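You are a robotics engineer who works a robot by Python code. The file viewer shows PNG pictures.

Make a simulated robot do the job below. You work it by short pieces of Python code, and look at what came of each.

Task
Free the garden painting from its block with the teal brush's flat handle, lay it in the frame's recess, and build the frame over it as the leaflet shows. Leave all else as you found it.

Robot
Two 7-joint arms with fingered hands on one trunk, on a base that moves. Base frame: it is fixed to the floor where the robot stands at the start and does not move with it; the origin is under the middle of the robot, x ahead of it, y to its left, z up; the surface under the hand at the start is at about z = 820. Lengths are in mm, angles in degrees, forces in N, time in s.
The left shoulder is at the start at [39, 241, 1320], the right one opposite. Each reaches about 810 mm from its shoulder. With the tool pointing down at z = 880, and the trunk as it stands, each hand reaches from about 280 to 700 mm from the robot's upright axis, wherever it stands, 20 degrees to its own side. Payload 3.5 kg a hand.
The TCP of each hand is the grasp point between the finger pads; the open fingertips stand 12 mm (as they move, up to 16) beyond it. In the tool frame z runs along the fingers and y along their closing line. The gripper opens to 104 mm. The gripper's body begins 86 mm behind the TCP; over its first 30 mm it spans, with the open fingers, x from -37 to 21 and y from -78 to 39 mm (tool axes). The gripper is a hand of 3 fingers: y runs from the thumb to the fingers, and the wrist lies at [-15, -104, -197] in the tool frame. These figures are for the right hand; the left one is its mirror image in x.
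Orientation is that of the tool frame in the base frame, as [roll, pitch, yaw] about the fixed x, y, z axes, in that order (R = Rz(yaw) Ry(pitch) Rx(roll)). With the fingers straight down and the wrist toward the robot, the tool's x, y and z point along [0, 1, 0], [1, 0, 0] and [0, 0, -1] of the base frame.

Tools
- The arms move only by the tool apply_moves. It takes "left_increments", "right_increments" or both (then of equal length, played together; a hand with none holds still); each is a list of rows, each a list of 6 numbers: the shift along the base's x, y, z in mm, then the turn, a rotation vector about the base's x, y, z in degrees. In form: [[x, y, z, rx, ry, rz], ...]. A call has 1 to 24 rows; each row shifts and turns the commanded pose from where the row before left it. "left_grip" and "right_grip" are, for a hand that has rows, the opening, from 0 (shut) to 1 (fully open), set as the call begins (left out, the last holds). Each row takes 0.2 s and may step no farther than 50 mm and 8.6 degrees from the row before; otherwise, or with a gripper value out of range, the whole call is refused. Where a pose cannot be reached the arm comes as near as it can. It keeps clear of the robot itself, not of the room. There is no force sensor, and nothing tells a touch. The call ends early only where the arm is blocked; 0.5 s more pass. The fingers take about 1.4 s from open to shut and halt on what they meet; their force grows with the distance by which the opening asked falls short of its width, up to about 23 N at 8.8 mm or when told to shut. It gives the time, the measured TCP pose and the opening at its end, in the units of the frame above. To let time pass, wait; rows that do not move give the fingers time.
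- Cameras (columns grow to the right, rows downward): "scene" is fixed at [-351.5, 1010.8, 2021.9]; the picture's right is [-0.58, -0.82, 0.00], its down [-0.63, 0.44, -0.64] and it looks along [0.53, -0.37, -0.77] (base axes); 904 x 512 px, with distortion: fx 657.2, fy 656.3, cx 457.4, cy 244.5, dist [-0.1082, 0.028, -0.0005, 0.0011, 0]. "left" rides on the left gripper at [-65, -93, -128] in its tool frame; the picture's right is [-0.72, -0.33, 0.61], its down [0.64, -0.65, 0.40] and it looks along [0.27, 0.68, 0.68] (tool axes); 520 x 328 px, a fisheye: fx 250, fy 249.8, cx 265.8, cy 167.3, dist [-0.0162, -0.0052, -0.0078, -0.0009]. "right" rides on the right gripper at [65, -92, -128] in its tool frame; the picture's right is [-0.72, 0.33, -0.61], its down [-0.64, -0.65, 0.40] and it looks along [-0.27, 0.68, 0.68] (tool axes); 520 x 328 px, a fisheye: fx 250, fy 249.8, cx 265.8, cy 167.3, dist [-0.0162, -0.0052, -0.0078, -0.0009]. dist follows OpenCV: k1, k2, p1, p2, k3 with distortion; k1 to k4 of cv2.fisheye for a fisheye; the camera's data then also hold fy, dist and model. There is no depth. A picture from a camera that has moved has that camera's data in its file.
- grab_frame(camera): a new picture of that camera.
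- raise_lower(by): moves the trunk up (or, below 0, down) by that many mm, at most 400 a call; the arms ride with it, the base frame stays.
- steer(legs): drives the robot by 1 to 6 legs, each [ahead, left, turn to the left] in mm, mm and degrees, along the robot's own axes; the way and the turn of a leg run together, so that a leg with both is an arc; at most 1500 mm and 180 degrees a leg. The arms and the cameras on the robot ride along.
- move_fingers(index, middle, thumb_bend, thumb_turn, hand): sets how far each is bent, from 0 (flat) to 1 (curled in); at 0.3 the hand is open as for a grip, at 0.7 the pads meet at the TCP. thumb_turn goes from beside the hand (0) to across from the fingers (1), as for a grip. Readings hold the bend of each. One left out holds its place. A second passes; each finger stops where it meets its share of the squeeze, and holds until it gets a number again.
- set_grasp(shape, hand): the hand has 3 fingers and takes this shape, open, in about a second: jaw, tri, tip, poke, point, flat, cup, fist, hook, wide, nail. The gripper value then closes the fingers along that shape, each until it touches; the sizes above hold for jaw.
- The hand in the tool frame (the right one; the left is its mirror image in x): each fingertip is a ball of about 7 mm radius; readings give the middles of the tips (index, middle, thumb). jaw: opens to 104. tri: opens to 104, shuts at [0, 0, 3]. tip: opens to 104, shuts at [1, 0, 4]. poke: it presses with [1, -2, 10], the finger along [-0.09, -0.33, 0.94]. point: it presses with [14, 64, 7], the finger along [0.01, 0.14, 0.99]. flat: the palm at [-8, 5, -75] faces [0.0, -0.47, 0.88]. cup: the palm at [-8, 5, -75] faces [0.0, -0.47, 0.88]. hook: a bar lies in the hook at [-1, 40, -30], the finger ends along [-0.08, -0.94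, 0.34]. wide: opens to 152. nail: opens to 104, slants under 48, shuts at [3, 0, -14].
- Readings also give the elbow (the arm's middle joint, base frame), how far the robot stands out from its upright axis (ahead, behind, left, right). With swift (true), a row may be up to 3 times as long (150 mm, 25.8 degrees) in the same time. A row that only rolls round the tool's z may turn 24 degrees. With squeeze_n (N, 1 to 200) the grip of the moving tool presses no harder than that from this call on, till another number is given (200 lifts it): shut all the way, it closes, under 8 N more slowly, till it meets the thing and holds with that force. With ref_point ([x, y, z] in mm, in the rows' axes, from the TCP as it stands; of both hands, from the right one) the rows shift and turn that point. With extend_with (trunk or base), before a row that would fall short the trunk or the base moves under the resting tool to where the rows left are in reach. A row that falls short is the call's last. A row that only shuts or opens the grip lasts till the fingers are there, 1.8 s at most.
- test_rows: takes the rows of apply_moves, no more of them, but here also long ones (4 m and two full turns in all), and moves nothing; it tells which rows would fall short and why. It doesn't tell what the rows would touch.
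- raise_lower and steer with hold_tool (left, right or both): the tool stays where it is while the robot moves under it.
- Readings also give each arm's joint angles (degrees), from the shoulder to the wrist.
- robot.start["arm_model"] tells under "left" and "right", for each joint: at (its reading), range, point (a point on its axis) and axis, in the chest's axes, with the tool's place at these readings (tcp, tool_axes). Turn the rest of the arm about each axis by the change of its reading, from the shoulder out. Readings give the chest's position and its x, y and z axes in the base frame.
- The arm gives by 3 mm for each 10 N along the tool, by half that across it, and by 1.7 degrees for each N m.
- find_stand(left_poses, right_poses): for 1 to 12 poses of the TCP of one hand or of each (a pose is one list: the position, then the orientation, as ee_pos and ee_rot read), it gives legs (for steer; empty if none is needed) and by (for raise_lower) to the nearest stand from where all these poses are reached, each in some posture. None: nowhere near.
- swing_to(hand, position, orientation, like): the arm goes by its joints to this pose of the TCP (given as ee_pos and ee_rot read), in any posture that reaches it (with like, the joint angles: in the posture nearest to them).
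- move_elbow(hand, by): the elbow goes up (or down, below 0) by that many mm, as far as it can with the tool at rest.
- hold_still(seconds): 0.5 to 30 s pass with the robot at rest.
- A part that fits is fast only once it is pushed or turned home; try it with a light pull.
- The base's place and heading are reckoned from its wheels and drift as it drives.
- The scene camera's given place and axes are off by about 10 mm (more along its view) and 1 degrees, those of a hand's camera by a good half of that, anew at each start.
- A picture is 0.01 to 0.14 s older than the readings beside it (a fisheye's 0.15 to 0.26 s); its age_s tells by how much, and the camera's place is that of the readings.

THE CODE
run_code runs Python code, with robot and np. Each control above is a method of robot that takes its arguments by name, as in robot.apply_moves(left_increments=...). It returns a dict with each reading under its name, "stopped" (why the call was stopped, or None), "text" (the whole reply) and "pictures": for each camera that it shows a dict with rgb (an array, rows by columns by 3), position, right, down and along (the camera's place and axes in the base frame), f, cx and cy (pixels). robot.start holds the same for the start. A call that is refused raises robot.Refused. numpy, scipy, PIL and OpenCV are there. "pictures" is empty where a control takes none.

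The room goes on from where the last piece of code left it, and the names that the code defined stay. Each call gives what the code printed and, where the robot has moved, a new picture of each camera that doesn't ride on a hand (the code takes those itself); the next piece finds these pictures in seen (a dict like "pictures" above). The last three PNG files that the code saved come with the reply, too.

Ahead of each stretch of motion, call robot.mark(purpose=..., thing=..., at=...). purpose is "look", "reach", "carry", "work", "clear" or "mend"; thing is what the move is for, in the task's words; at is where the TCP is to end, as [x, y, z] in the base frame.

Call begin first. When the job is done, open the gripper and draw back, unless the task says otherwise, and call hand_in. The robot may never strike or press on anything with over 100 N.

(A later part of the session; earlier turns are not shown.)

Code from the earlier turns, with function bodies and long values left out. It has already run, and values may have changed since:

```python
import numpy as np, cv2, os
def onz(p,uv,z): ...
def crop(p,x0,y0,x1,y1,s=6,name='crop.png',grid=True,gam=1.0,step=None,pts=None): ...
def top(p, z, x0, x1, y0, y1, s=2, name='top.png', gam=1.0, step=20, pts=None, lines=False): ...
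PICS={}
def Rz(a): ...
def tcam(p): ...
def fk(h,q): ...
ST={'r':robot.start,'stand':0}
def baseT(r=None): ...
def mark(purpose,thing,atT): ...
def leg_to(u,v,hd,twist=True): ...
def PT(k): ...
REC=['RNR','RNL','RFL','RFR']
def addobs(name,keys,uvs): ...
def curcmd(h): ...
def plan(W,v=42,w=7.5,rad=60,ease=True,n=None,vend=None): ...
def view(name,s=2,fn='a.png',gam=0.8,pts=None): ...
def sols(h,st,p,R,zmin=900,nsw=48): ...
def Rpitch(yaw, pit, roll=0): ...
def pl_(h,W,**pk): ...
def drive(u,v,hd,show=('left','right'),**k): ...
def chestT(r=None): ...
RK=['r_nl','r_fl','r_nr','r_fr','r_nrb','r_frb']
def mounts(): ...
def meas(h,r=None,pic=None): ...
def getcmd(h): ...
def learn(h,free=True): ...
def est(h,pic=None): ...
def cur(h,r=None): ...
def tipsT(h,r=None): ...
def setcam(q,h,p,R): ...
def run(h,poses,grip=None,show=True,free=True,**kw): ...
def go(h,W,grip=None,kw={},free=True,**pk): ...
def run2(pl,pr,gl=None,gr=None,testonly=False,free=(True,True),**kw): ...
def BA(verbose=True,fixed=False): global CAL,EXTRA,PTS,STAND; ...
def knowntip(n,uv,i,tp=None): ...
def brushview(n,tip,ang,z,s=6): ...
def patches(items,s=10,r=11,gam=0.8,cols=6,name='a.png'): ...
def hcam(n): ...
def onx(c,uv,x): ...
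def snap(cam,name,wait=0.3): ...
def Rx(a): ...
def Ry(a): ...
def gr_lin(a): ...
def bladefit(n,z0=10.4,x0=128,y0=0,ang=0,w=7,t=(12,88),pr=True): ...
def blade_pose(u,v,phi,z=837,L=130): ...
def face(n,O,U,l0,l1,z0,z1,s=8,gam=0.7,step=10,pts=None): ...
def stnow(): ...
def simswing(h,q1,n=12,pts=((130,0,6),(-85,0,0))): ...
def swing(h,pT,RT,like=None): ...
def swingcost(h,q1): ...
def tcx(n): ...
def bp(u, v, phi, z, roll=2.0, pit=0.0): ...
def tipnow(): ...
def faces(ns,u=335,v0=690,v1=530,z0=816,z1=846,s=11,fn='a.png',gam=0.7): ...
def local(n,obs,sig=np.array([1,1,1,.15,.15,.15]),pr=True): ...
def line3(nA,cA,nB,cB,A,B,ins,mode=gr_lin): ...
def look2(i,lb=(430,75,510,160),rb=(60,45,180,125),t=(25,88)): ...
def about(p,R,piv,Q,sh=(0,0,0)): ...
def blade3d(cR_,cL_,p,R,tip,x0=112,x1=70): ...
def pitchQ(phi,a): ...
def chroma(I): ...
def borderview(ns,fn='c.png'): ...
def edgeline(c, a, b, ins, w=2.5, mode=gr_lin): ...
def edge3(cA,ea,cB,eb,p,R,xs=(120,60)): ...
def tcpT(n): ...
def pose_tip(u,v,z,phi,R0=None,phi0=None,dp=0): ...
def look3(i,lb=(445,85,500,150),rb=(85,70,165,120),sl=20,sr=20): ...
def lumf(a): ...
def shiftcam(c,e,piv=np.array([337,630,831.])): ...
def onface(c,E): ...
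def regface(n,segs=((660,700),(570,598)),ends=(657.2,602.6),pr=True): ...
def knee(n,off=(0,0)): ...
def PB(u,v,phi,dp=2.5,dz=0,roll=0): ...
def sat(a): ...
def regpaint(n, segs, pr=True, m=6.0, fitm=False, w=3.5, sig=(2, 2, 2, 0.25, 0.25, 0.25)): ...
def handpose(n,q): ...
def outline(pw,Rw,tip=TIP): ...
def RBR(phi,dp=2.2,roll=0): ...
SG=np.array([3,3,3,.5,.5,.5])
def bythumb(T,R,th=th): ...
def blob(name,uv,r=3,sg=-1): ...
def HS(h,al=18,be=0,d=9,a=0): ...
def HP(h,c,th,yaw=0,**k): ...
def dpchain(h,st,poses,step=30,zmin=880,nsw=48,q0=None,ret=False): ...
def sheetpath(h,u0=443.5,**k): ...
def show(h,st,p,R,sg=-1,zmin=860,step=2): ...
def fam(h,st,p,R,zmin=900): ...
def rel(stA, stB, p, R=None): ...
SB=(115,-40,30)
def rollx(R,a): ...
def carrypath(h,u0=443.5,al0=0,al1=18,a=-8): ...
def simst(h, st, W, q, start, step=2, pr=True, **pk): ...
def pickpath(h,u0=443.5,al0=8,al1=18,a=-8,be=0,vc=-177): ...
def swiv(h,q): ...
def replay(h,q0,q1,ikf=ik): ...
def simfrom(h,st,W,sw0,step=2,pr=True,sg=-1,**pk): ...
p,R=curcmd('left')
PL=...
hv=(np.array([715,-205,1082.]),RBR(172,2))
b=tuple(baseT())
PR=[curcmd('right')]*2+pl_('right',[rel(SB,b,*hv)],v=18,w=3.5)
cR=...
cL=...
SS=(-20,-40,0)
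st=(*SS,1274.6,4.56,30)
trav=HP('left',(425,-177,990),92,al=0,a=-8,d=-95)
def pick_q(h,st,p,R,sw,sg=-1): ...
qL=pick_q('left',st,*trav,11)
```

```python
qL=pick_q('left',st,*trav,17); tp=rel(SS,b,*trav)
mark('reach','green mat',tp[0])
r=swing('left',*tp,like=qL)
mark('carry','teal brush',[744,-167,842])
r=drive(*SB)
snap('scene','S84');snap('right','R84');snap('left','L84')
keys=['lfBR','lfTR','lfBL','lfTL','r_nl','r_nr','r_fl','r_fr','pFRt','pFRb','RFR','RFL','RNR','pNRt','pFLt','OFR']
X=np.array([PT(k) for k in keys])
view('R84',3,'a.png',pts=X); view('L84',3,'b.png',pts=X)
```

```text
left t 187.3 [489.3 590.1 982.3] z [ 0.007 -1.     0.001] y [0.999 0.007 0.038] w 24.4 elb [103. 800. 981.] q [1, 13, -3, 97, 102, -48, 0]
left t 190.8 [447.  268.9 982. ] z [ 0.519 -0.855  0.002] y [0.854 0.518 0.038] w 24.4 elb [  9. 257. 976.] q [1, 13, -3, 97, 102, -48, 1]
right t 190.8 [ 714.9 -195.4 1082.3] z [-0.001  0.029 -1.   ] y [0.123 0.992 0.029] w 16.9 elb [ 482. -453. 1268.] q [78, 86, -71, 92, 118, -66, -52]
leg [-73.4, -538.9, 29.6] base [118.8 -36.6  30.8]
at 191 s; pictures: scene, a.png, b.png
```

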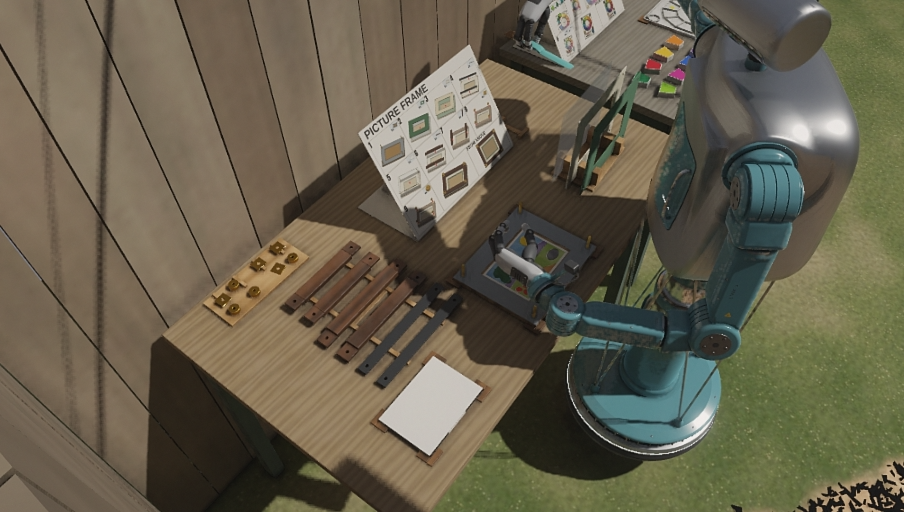

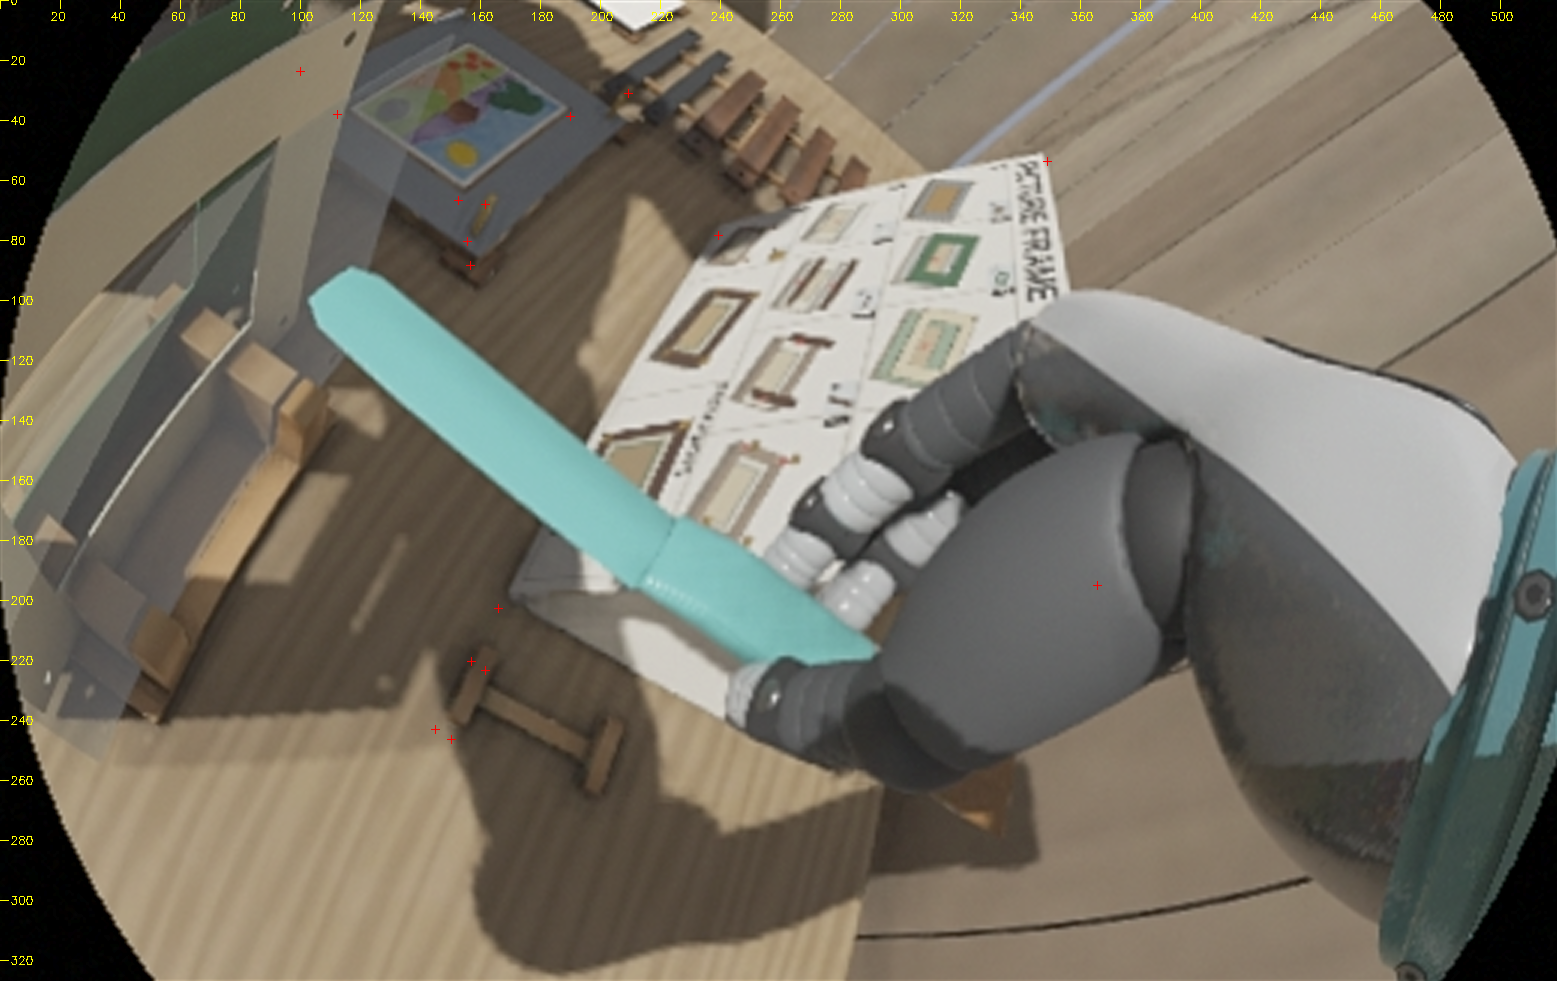

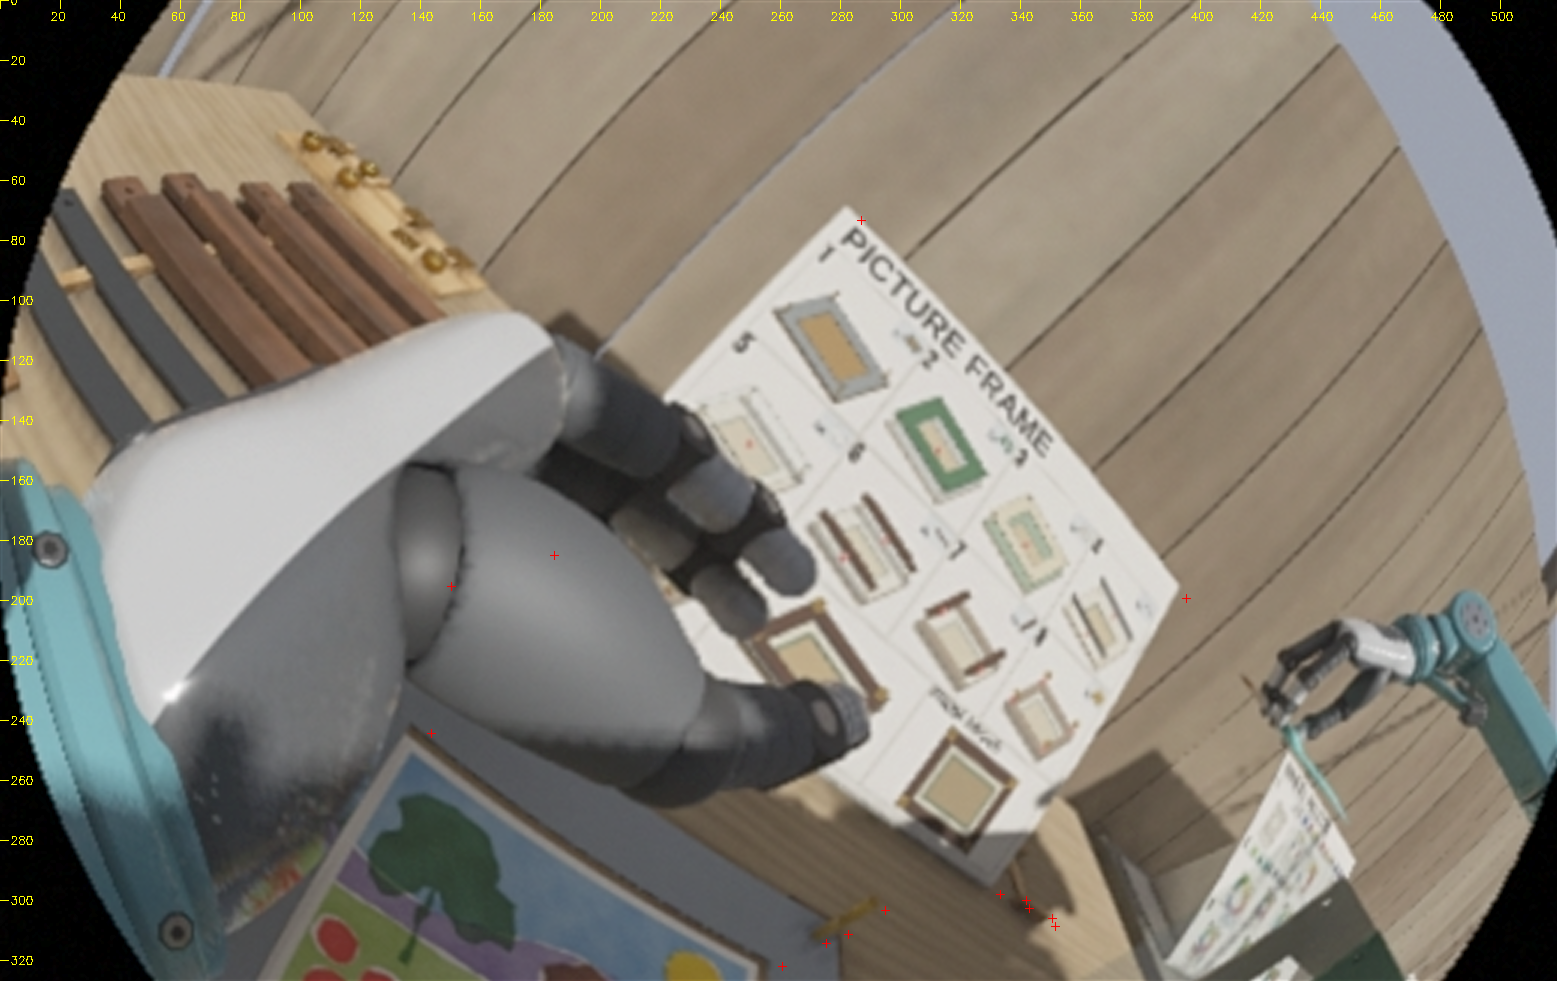

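```python
items=[('R84','lfBR',(170,199)),('R84','lfTL',(347.7,50.7)),('R84','r_nl',(161.3,215.5)),('R84','r_nr',(149.7,238.5)),('R84','r_fr',(155,241.3)),('R84','RFR',(155,62.3)),('R84','RFL',(190.3,35.7)),('R84','pFRb',(158.7,77.3)),('R84','pFRt',(163.7,65.7)),('R84','OFR',(158.5,85)),
('L84','lfTL',(282,68.3)),('L84','lfTR',(393,195.7)),('L84','lfBR',(330.5,295)),('L84','RFL',(136,243)),('L84','RFR',(256,318)),('L84','pFRt',(291.5,301)),('L84','pFRb',(272,312)),('L84','h2L',(22.7,67.3)),('L84','h3L',(42.7,63.7)),('L84','h4L',(61.7,62))]
patches(items,s=13,r=9,cols=7)
crop(PICS['L84'],70,230,170,328,s=12,name='b.png',gam=0.7)
```

```text
at 191 s; pictures: a.png, b.png
```

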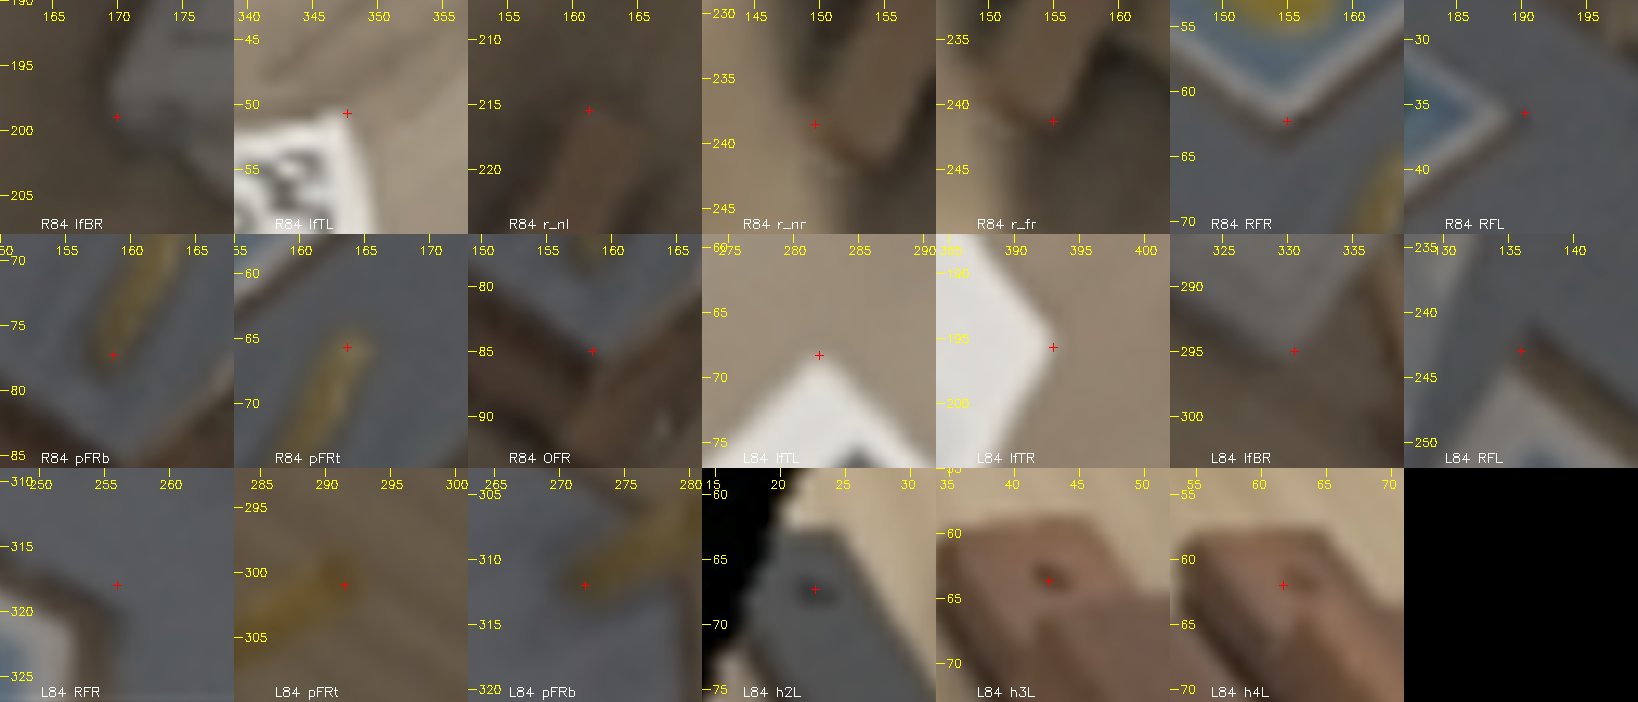

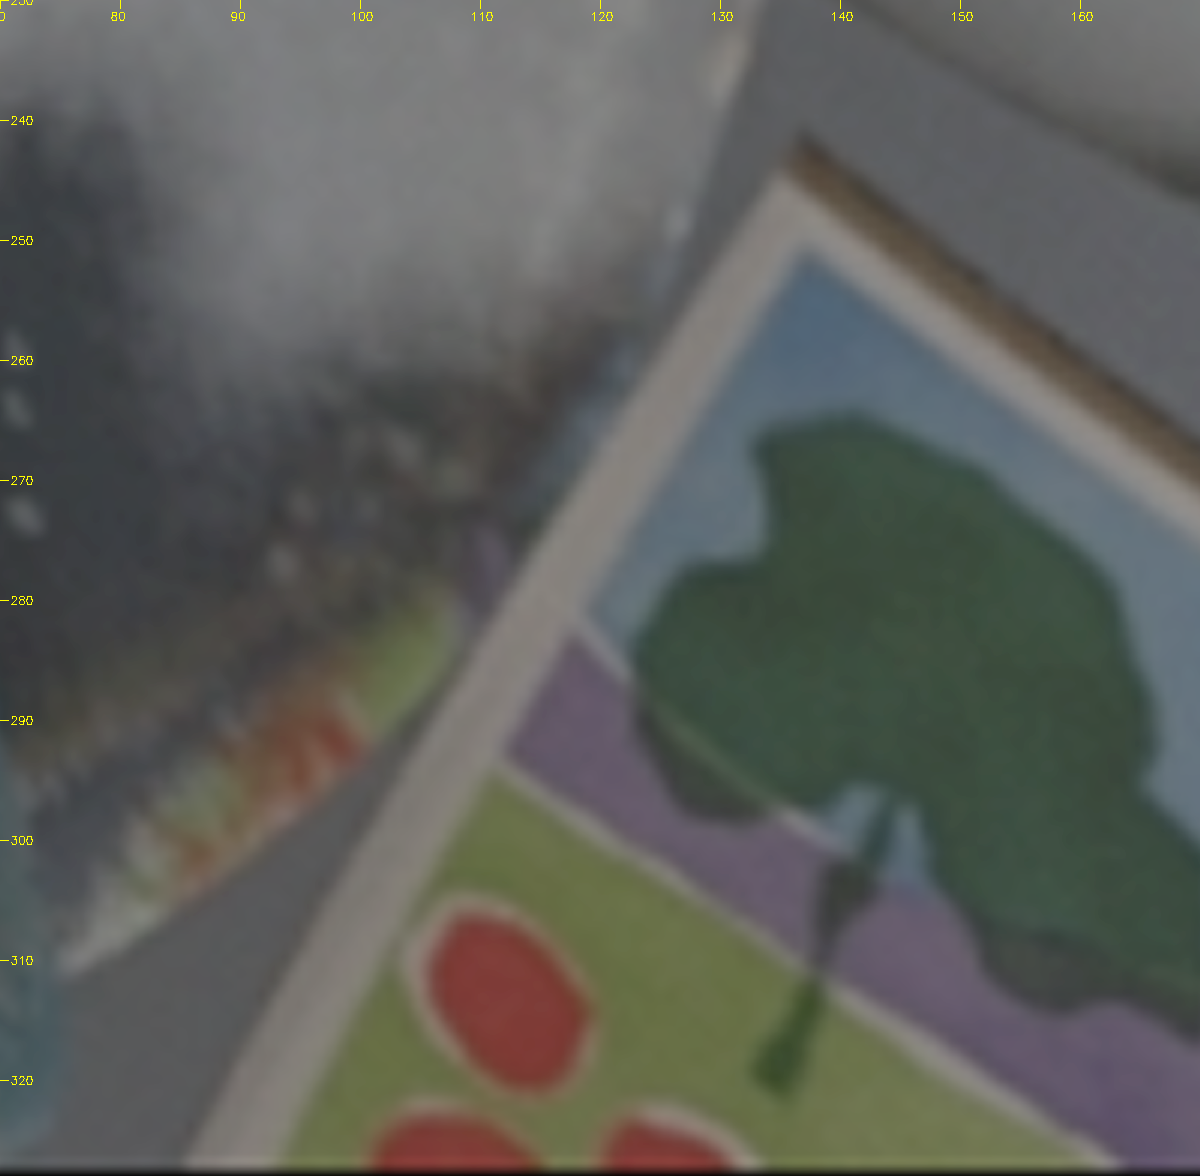

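```python
items=[('R84','lfBR',(169.6,199.3)),('R84','lfTL',(347.5,50.7)),('R84','r_nl',(161,215.3)),('R84','r_nr',(149.7,238.5)),('R84','r_fr',(155,241.3)),('R84','RFR',(154.8,63.7)),('R84','RFL',(190.5,36.2)),('R84','pFRb',(158.5,77.3)),('R84','pFRt',(163.9,65.7)),('R84','OFR',(158.5,85.5)),
('L84','lfTL',(282,68.3)),('L84','lfTR',(393,195.7)),('L84','lfBR',(330.3,295.5)),('L84','RFL',(136.8,240.8)),('L84','RFR',(256,319.5)),('L84','pFRt',(291,300.5)),('L84','pFRb',(272,312)),('L84','h2L',(22.7,67.3)),('L84','h3L',(42.9,63.4)),('L84','h4L',(62.4,61.6))]
for n,k,uv in items: addobs(n,[k],[uv])
BA(); print(baseT(),cur('right')[0])
top(tcam('R84'),830.5,640,800,-230,-90,s=6,name='a.png',gam=0.6,step=10)
# brush in hand
hc=hcam('R84')
for nm,uv in (('tipL',(103,100)),('tipR',(117,88.7)),('shoulderL',(213.5,196)),('shoulderR',(226,172))):
    print(nm,onz(hc,uv,11.0 if nm[0]=='t' else 6).round(1))
hc=hcam('R67')
for nm,uv in (('tipL',(108.5,93)),('tipR',(123,83)),('shoulderL',(212,193)),('shoulderR',(227,169))):
    print(nm,onz(hc,uv,11.0 if nm[0]=='t' else 6).round(1))
top(tcam('R3'),838,620,860,-230,-100,s=4,name='b.png',gam=0.6,step=20)
```

```text
big L74 pNLb [ 0.3 -1. ]
  big R28 RNL [-1.1  1.1]
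  known R0 [ 0.4 -1.8]
cost 159.7 872 414
scene [-6.11 -1.01  6.24  0.21  0.45  0.28]
left [ 2.3   0.02  4.14  0.56 -0.53 -0.53]
right [ 0.17  2.46  4.73  0.6   0.33 -0.08]
stand 5 [17.28 10.44 -1.54]
[117.54026106 -40.04922424  30.06299264] [ 711.42388773 -206.64981524 1082.28948739]
tipL [[129.2  -9.4  11. ]]
tipR [[129.8   4.7  11. ]]
shoulderL [[ 33.3 -11.7   6. ]]
shoulderR [[34.7  9.   6. ]]
tipL [[131.   -2.6  11. ]]
tipR [[130.8  11.6  11. ]]
shoulderL [[ 35.1 -10.7   6. ]]
shoulderR [[35.3 11.4  6. ]]
at 191 s; pictures: a.png, b.png
```

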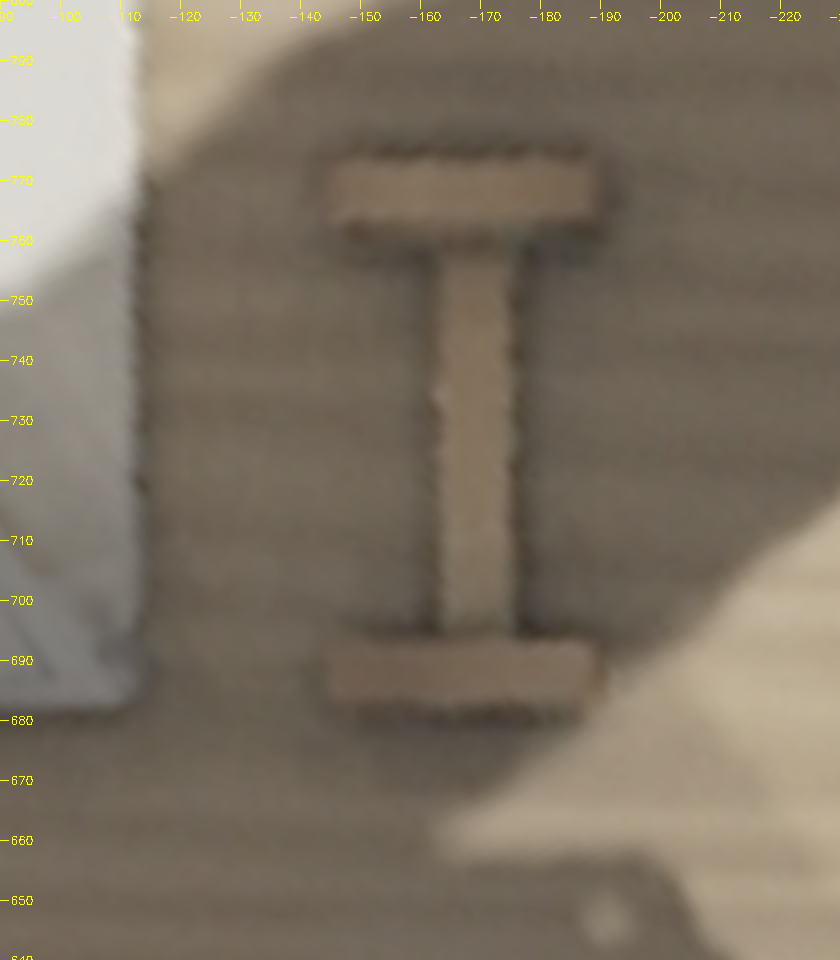

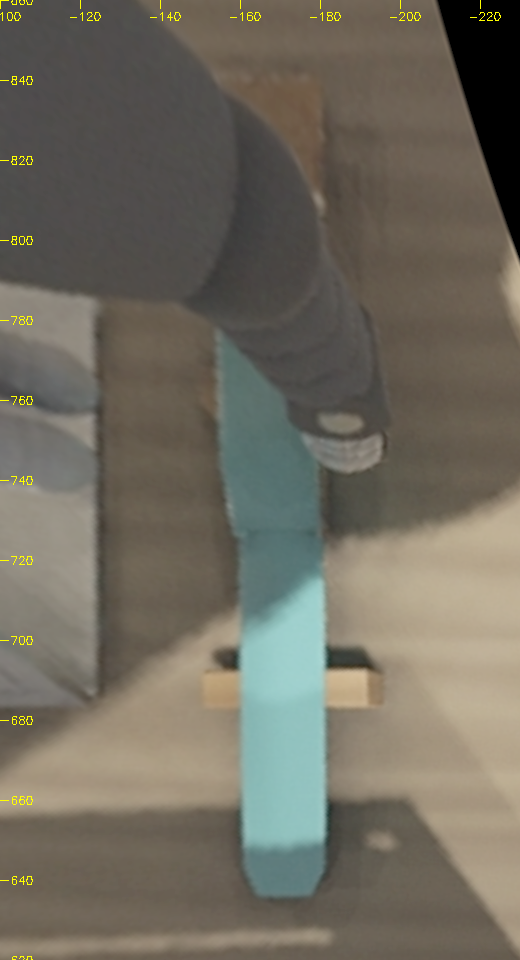

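```python
Rrest=RBR(180.3,-0.3)
W=[(np.array([738,-182,940.]),Rrest),(np.array([745,-167,875.]),Rrest),(np.array([745,-166.5,841.]),Rrest)]
mark('carry','teal brush',W[-1][0])
r=go('right',W,v=38,vend=6,rad=30)
snap('right','R85');snap('left','L85')
view('R85',3,'a.png',pts=np.array([PT(k) for k in RK+['lfBR']]))
crop(PICS['L85'],300,240,420,328,s=10,name='b.png',gam=0.7)
```

```text
right t 193.3 [ 745.  -166.8  841.3] z [-0.038  0.036 -0.999] y [-0.004  0.999  0.036] w 16.9 elb [ 529. -354. 1163.] q [57, 56, -76, 52, 130, -56, -89]
   err [ 0.  -0.4  0.3] [ 0.14 -0.33 -0.02]
at 193 s; pictures: scene, a.png, b.png
```

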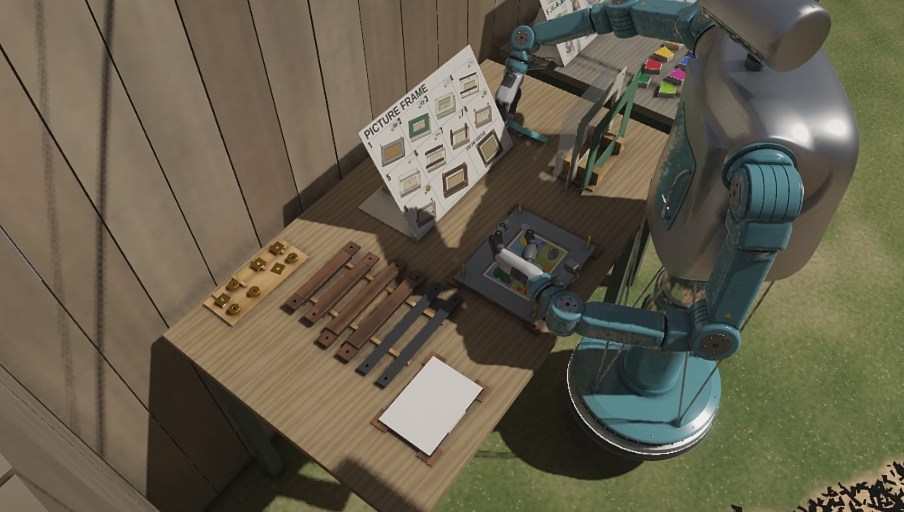

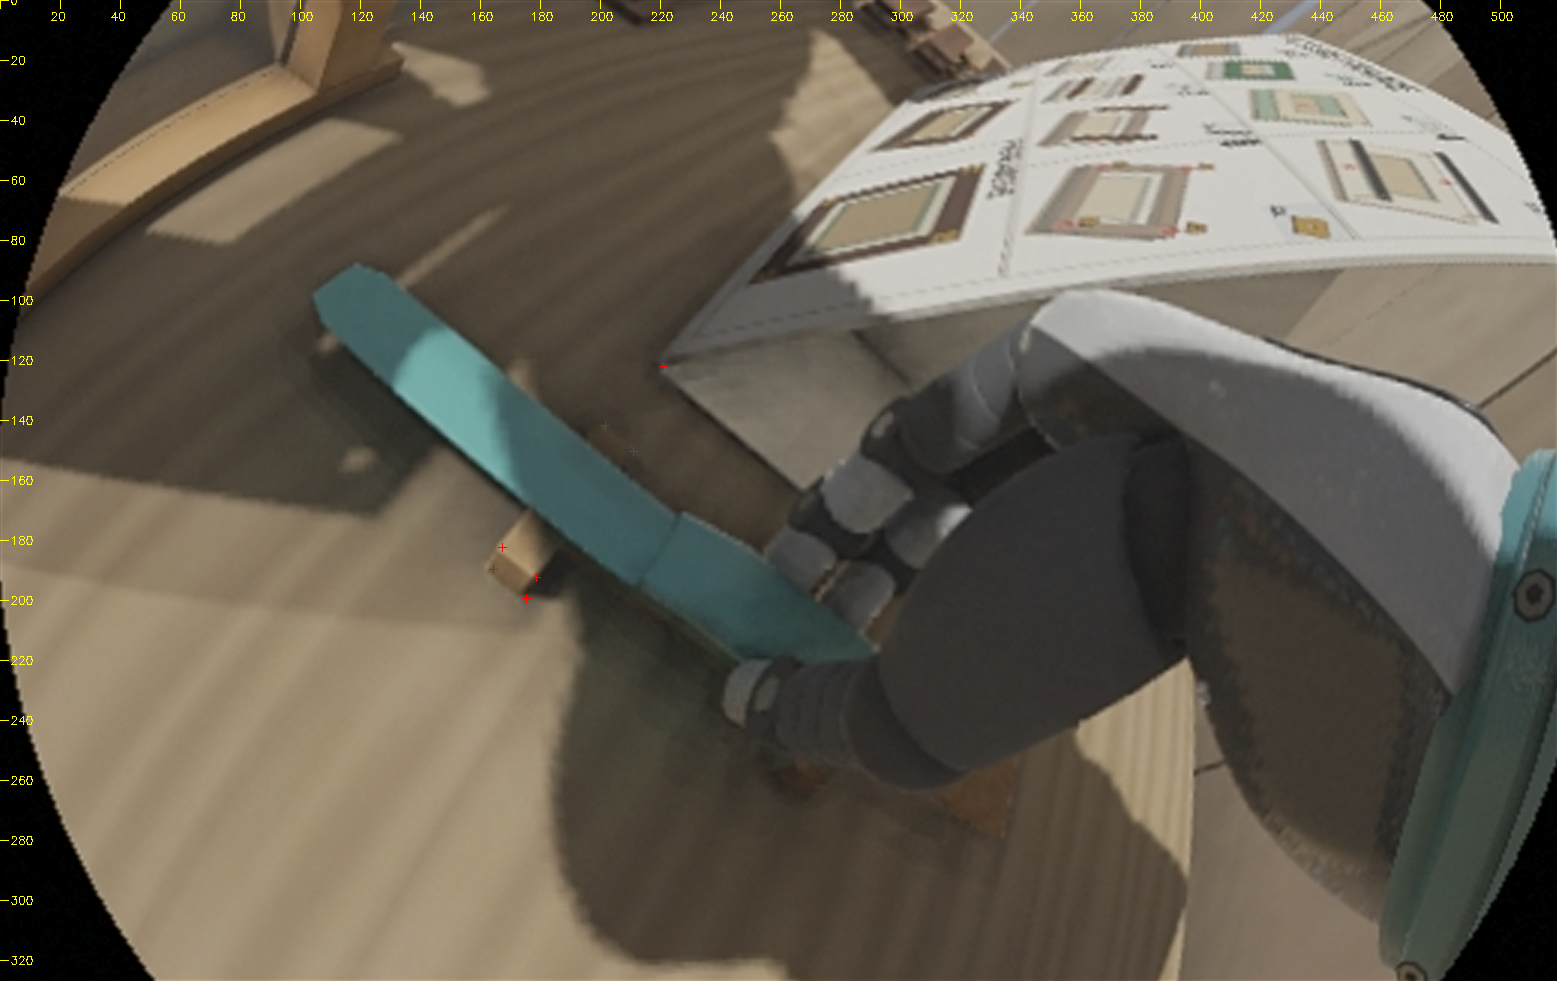

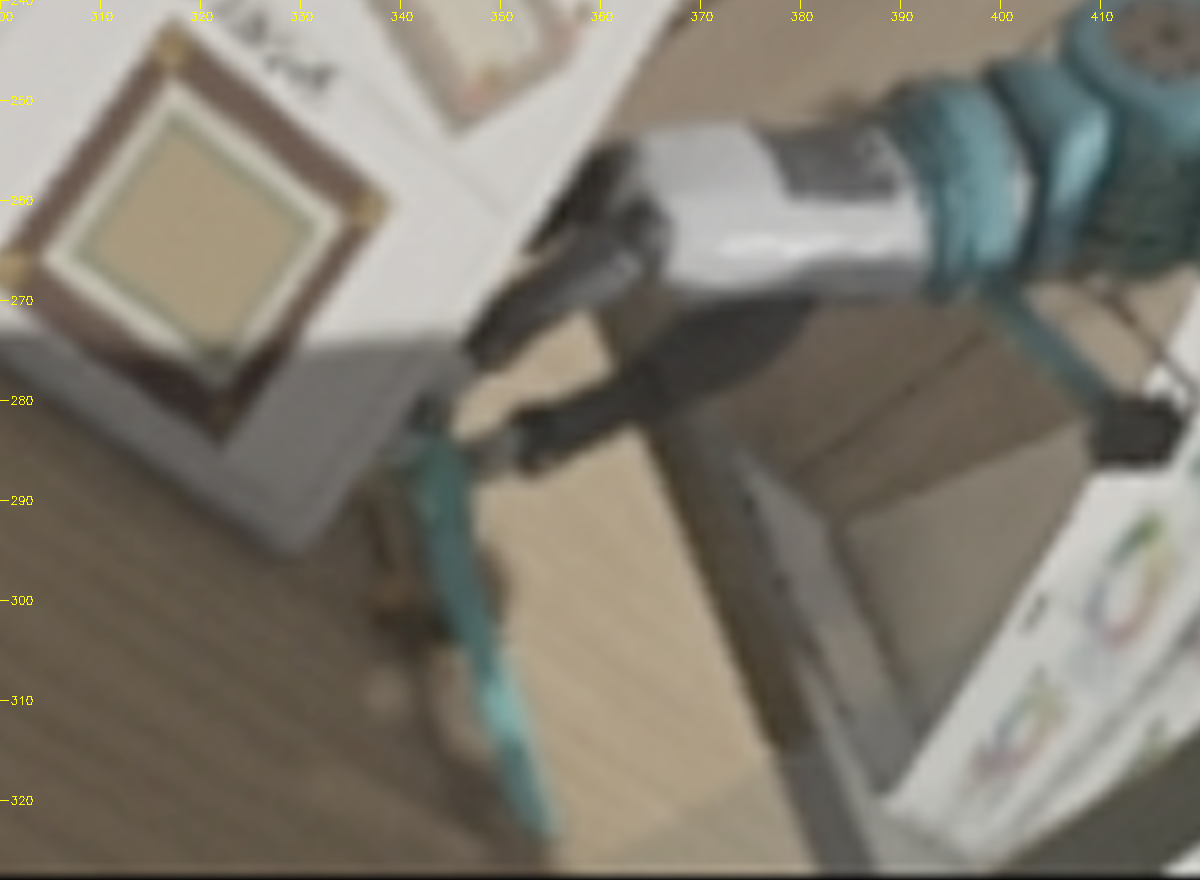

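```python
p,R=curcmd('right')
r=run('right',[(p+[0,0,-2.0],R)],free=False,show=False)
mark('clear','teal brush',[735,-205,945])
p,R=curcmd('right')
PR=[(p,R),(p+[0,0,1],R)]+plan([(p+[0,0,1],R),(p+[0,-1,35],R),(np.array([735,-205,945.]),RBR(176,1))],v=32,rad=20)
r=run('right',PR,grip=0.34)
snap('right','R86');snap('scene','S86')
view('R86',3,'a.png',pts=np.array([PT(k) for k in RK+['lfBR']]))
top(tcam('R86'),835,590,860,-240,-90,s=4,name='b.png',gam=0.6,step=20)
```

```text
right t 196.4 [ 734.9 -204.2  945.5] z [-0.019  0.036 -0.999] y [0.072 0.997 0.035] w 34.8 elb [ 503. -425. 1221.] q [61, 74, -73, 75, 125, -57, -73]
   err [-0.1  1.1  0.8] [ 0.09  0.16 -0.11]
at 196 s; pictures: scene, a.png, b.png
```

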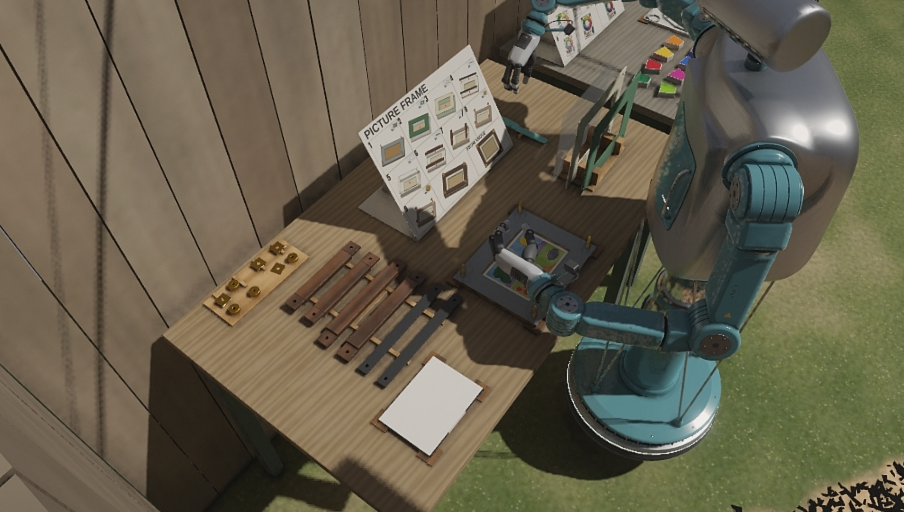

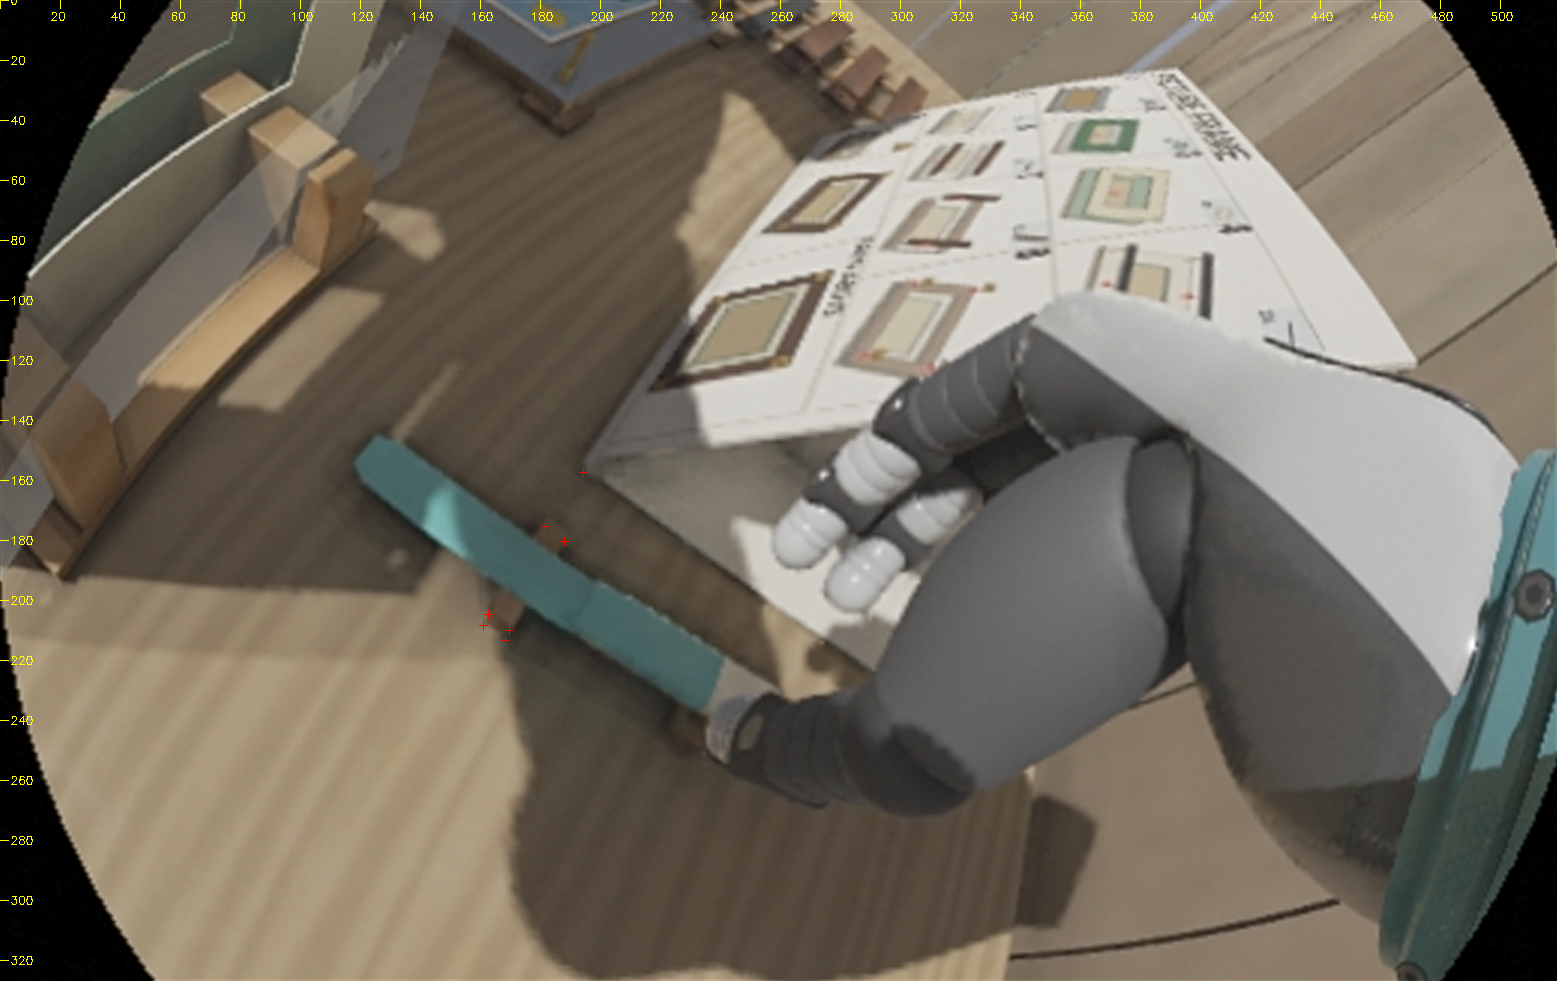

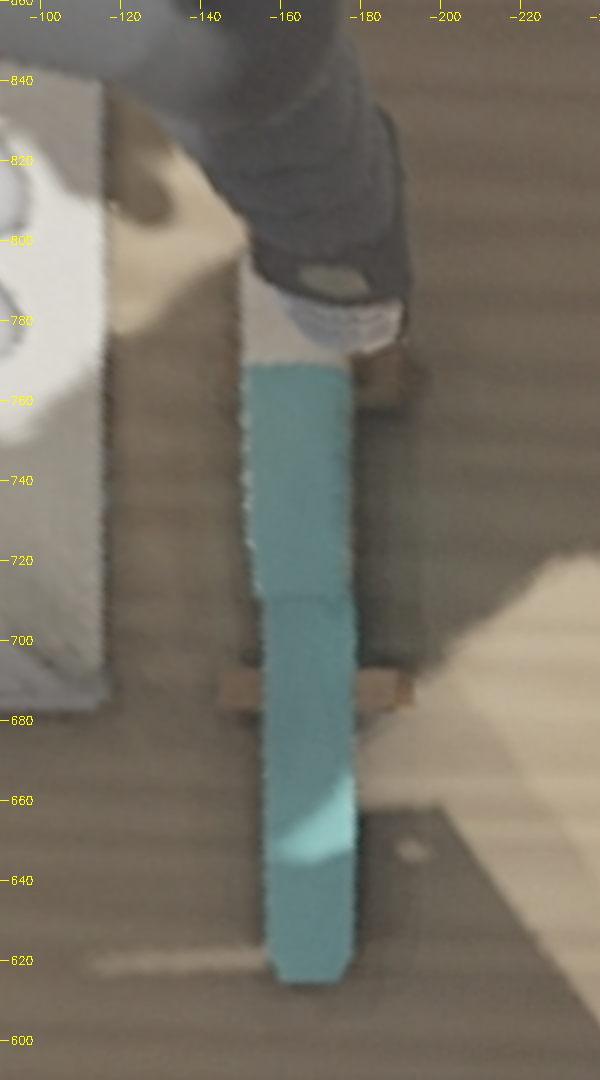

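```python
def drivesim(target,pts,n=8):
    b=baseT(); leg=leg_to(*target); out=[]
    for t in np.linspace(0,1,n+1):
        th=leg[2]*t; a=np.radians(th)/2; d=np.array([leg[0],leg[1],0])*t
        if abs(a)>1e-6: d=Rz(th/2)@d*(np.sin(a)/a)
        d=Rz(b[2])@d; s=(b[0]+d[0],b[1]+d[1],b[2]+th); out.append([rel(b,s,p).round(0).astype(int).tolist() for p in pts]); print(np.round(s),out[-1])
p,R=cur('right'); cp,cR_=chestT(); P=fk('right',np.array(ST['r']['right_joint angles']))[2]@cR_.T+cp
drivesim(SS,[p+R@[6,30,4],p+R@[65,-92,-128],P[3],P[5],cur('left')[0]])
```

```text
[118. -40.  30.] [[731, -174, 943], [666, -296, 1072], [501, -425, 1221], [746, -317, 1139], [450, 261, 982]]
[101. -44.  26.] [[704, -218, 943], [631, -335, 1072], [458, -453, 1221], [709, -361, 1139], [452, 235, 982]]
[ 84. -47.  23.] [[674, -260, 943], [594, -372, 1072], [413, -478, 1221], [670, -403, 1139], [452, 209, 982]]
[ 66. -49.  19.] [[642, -300, 943], [554, -407, 1072], [367, -501, 1221], [628, -443, 1139], [451, 182, 982]]
[ 49. -49.  15.] [[606, -337, 943], [512, -438, 1072], [319, -520, 1221], [583, -479, 1139], [448, 156, 982]]
[ 31. -49.  11.] [[569, -373, 943], [468, -467, 1072], [270, -536, 1221], [537, -513, 1139], [443, 130, 982]]
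[ 14. -47.   7.] [[529, -406, 943], [422, -493, 1072], [220, -549, 1221], [488, -543, 1139], [437, 104, 982]]
[ -3. -44.   4.] [[487, -436, 943], [375, -516, 1072], [170, -558, 1221], [437, -570, 1139], [429, 79, 982]]
[-20. -40.  -0.] [[444, -463, 943], [326, -536, 1072], [119, -564, 1221], [385, -594, 1139], [419, 54, 982]]
at 196 s; pictures: none, as the robot has not moved
```

```python
mark('reach','green mat',[443,-303,932])
r=drive(*SS)
snap('scene','S87');snap('right','R87');snap('left','L87')
keys=['lfBR','lfTR','lfBL','lfTL','r_nl','r_nr','r_fl','r_fr','pFRt','pFRb','RFR','RFL','RNR','pNRt','pNRb','pFLt','OFR','ONR']
X=np.array([PT(k) for k in keys])
view('R87',3,'a.png',pts=X); view('L87',3,'b.png',pts=X)
```

```text
left t 198.6 [422.4  43.3 982.8] z [-0.016 -1.     0.002] y [ 0.999 -0.016  0.04 ] w 24.4 elb [ 43. 264. 976.] q [1, 13, -3, 97, 102, -48, 1]
right t 198.6 [ 423.2 -503.2  945.1] z [-0.001  0.043 -0.999] y [0.581 0.813 0.034] w 34.8 elb [ 110. -571. 1222.] q [61, 74, -73, 75, 125, -57, -73]
leg [-134.4, 36.4, -30.1] base [-22.8 -42.5  -1.3]
at 199 s; pictures: scene, a.png, b.png
```

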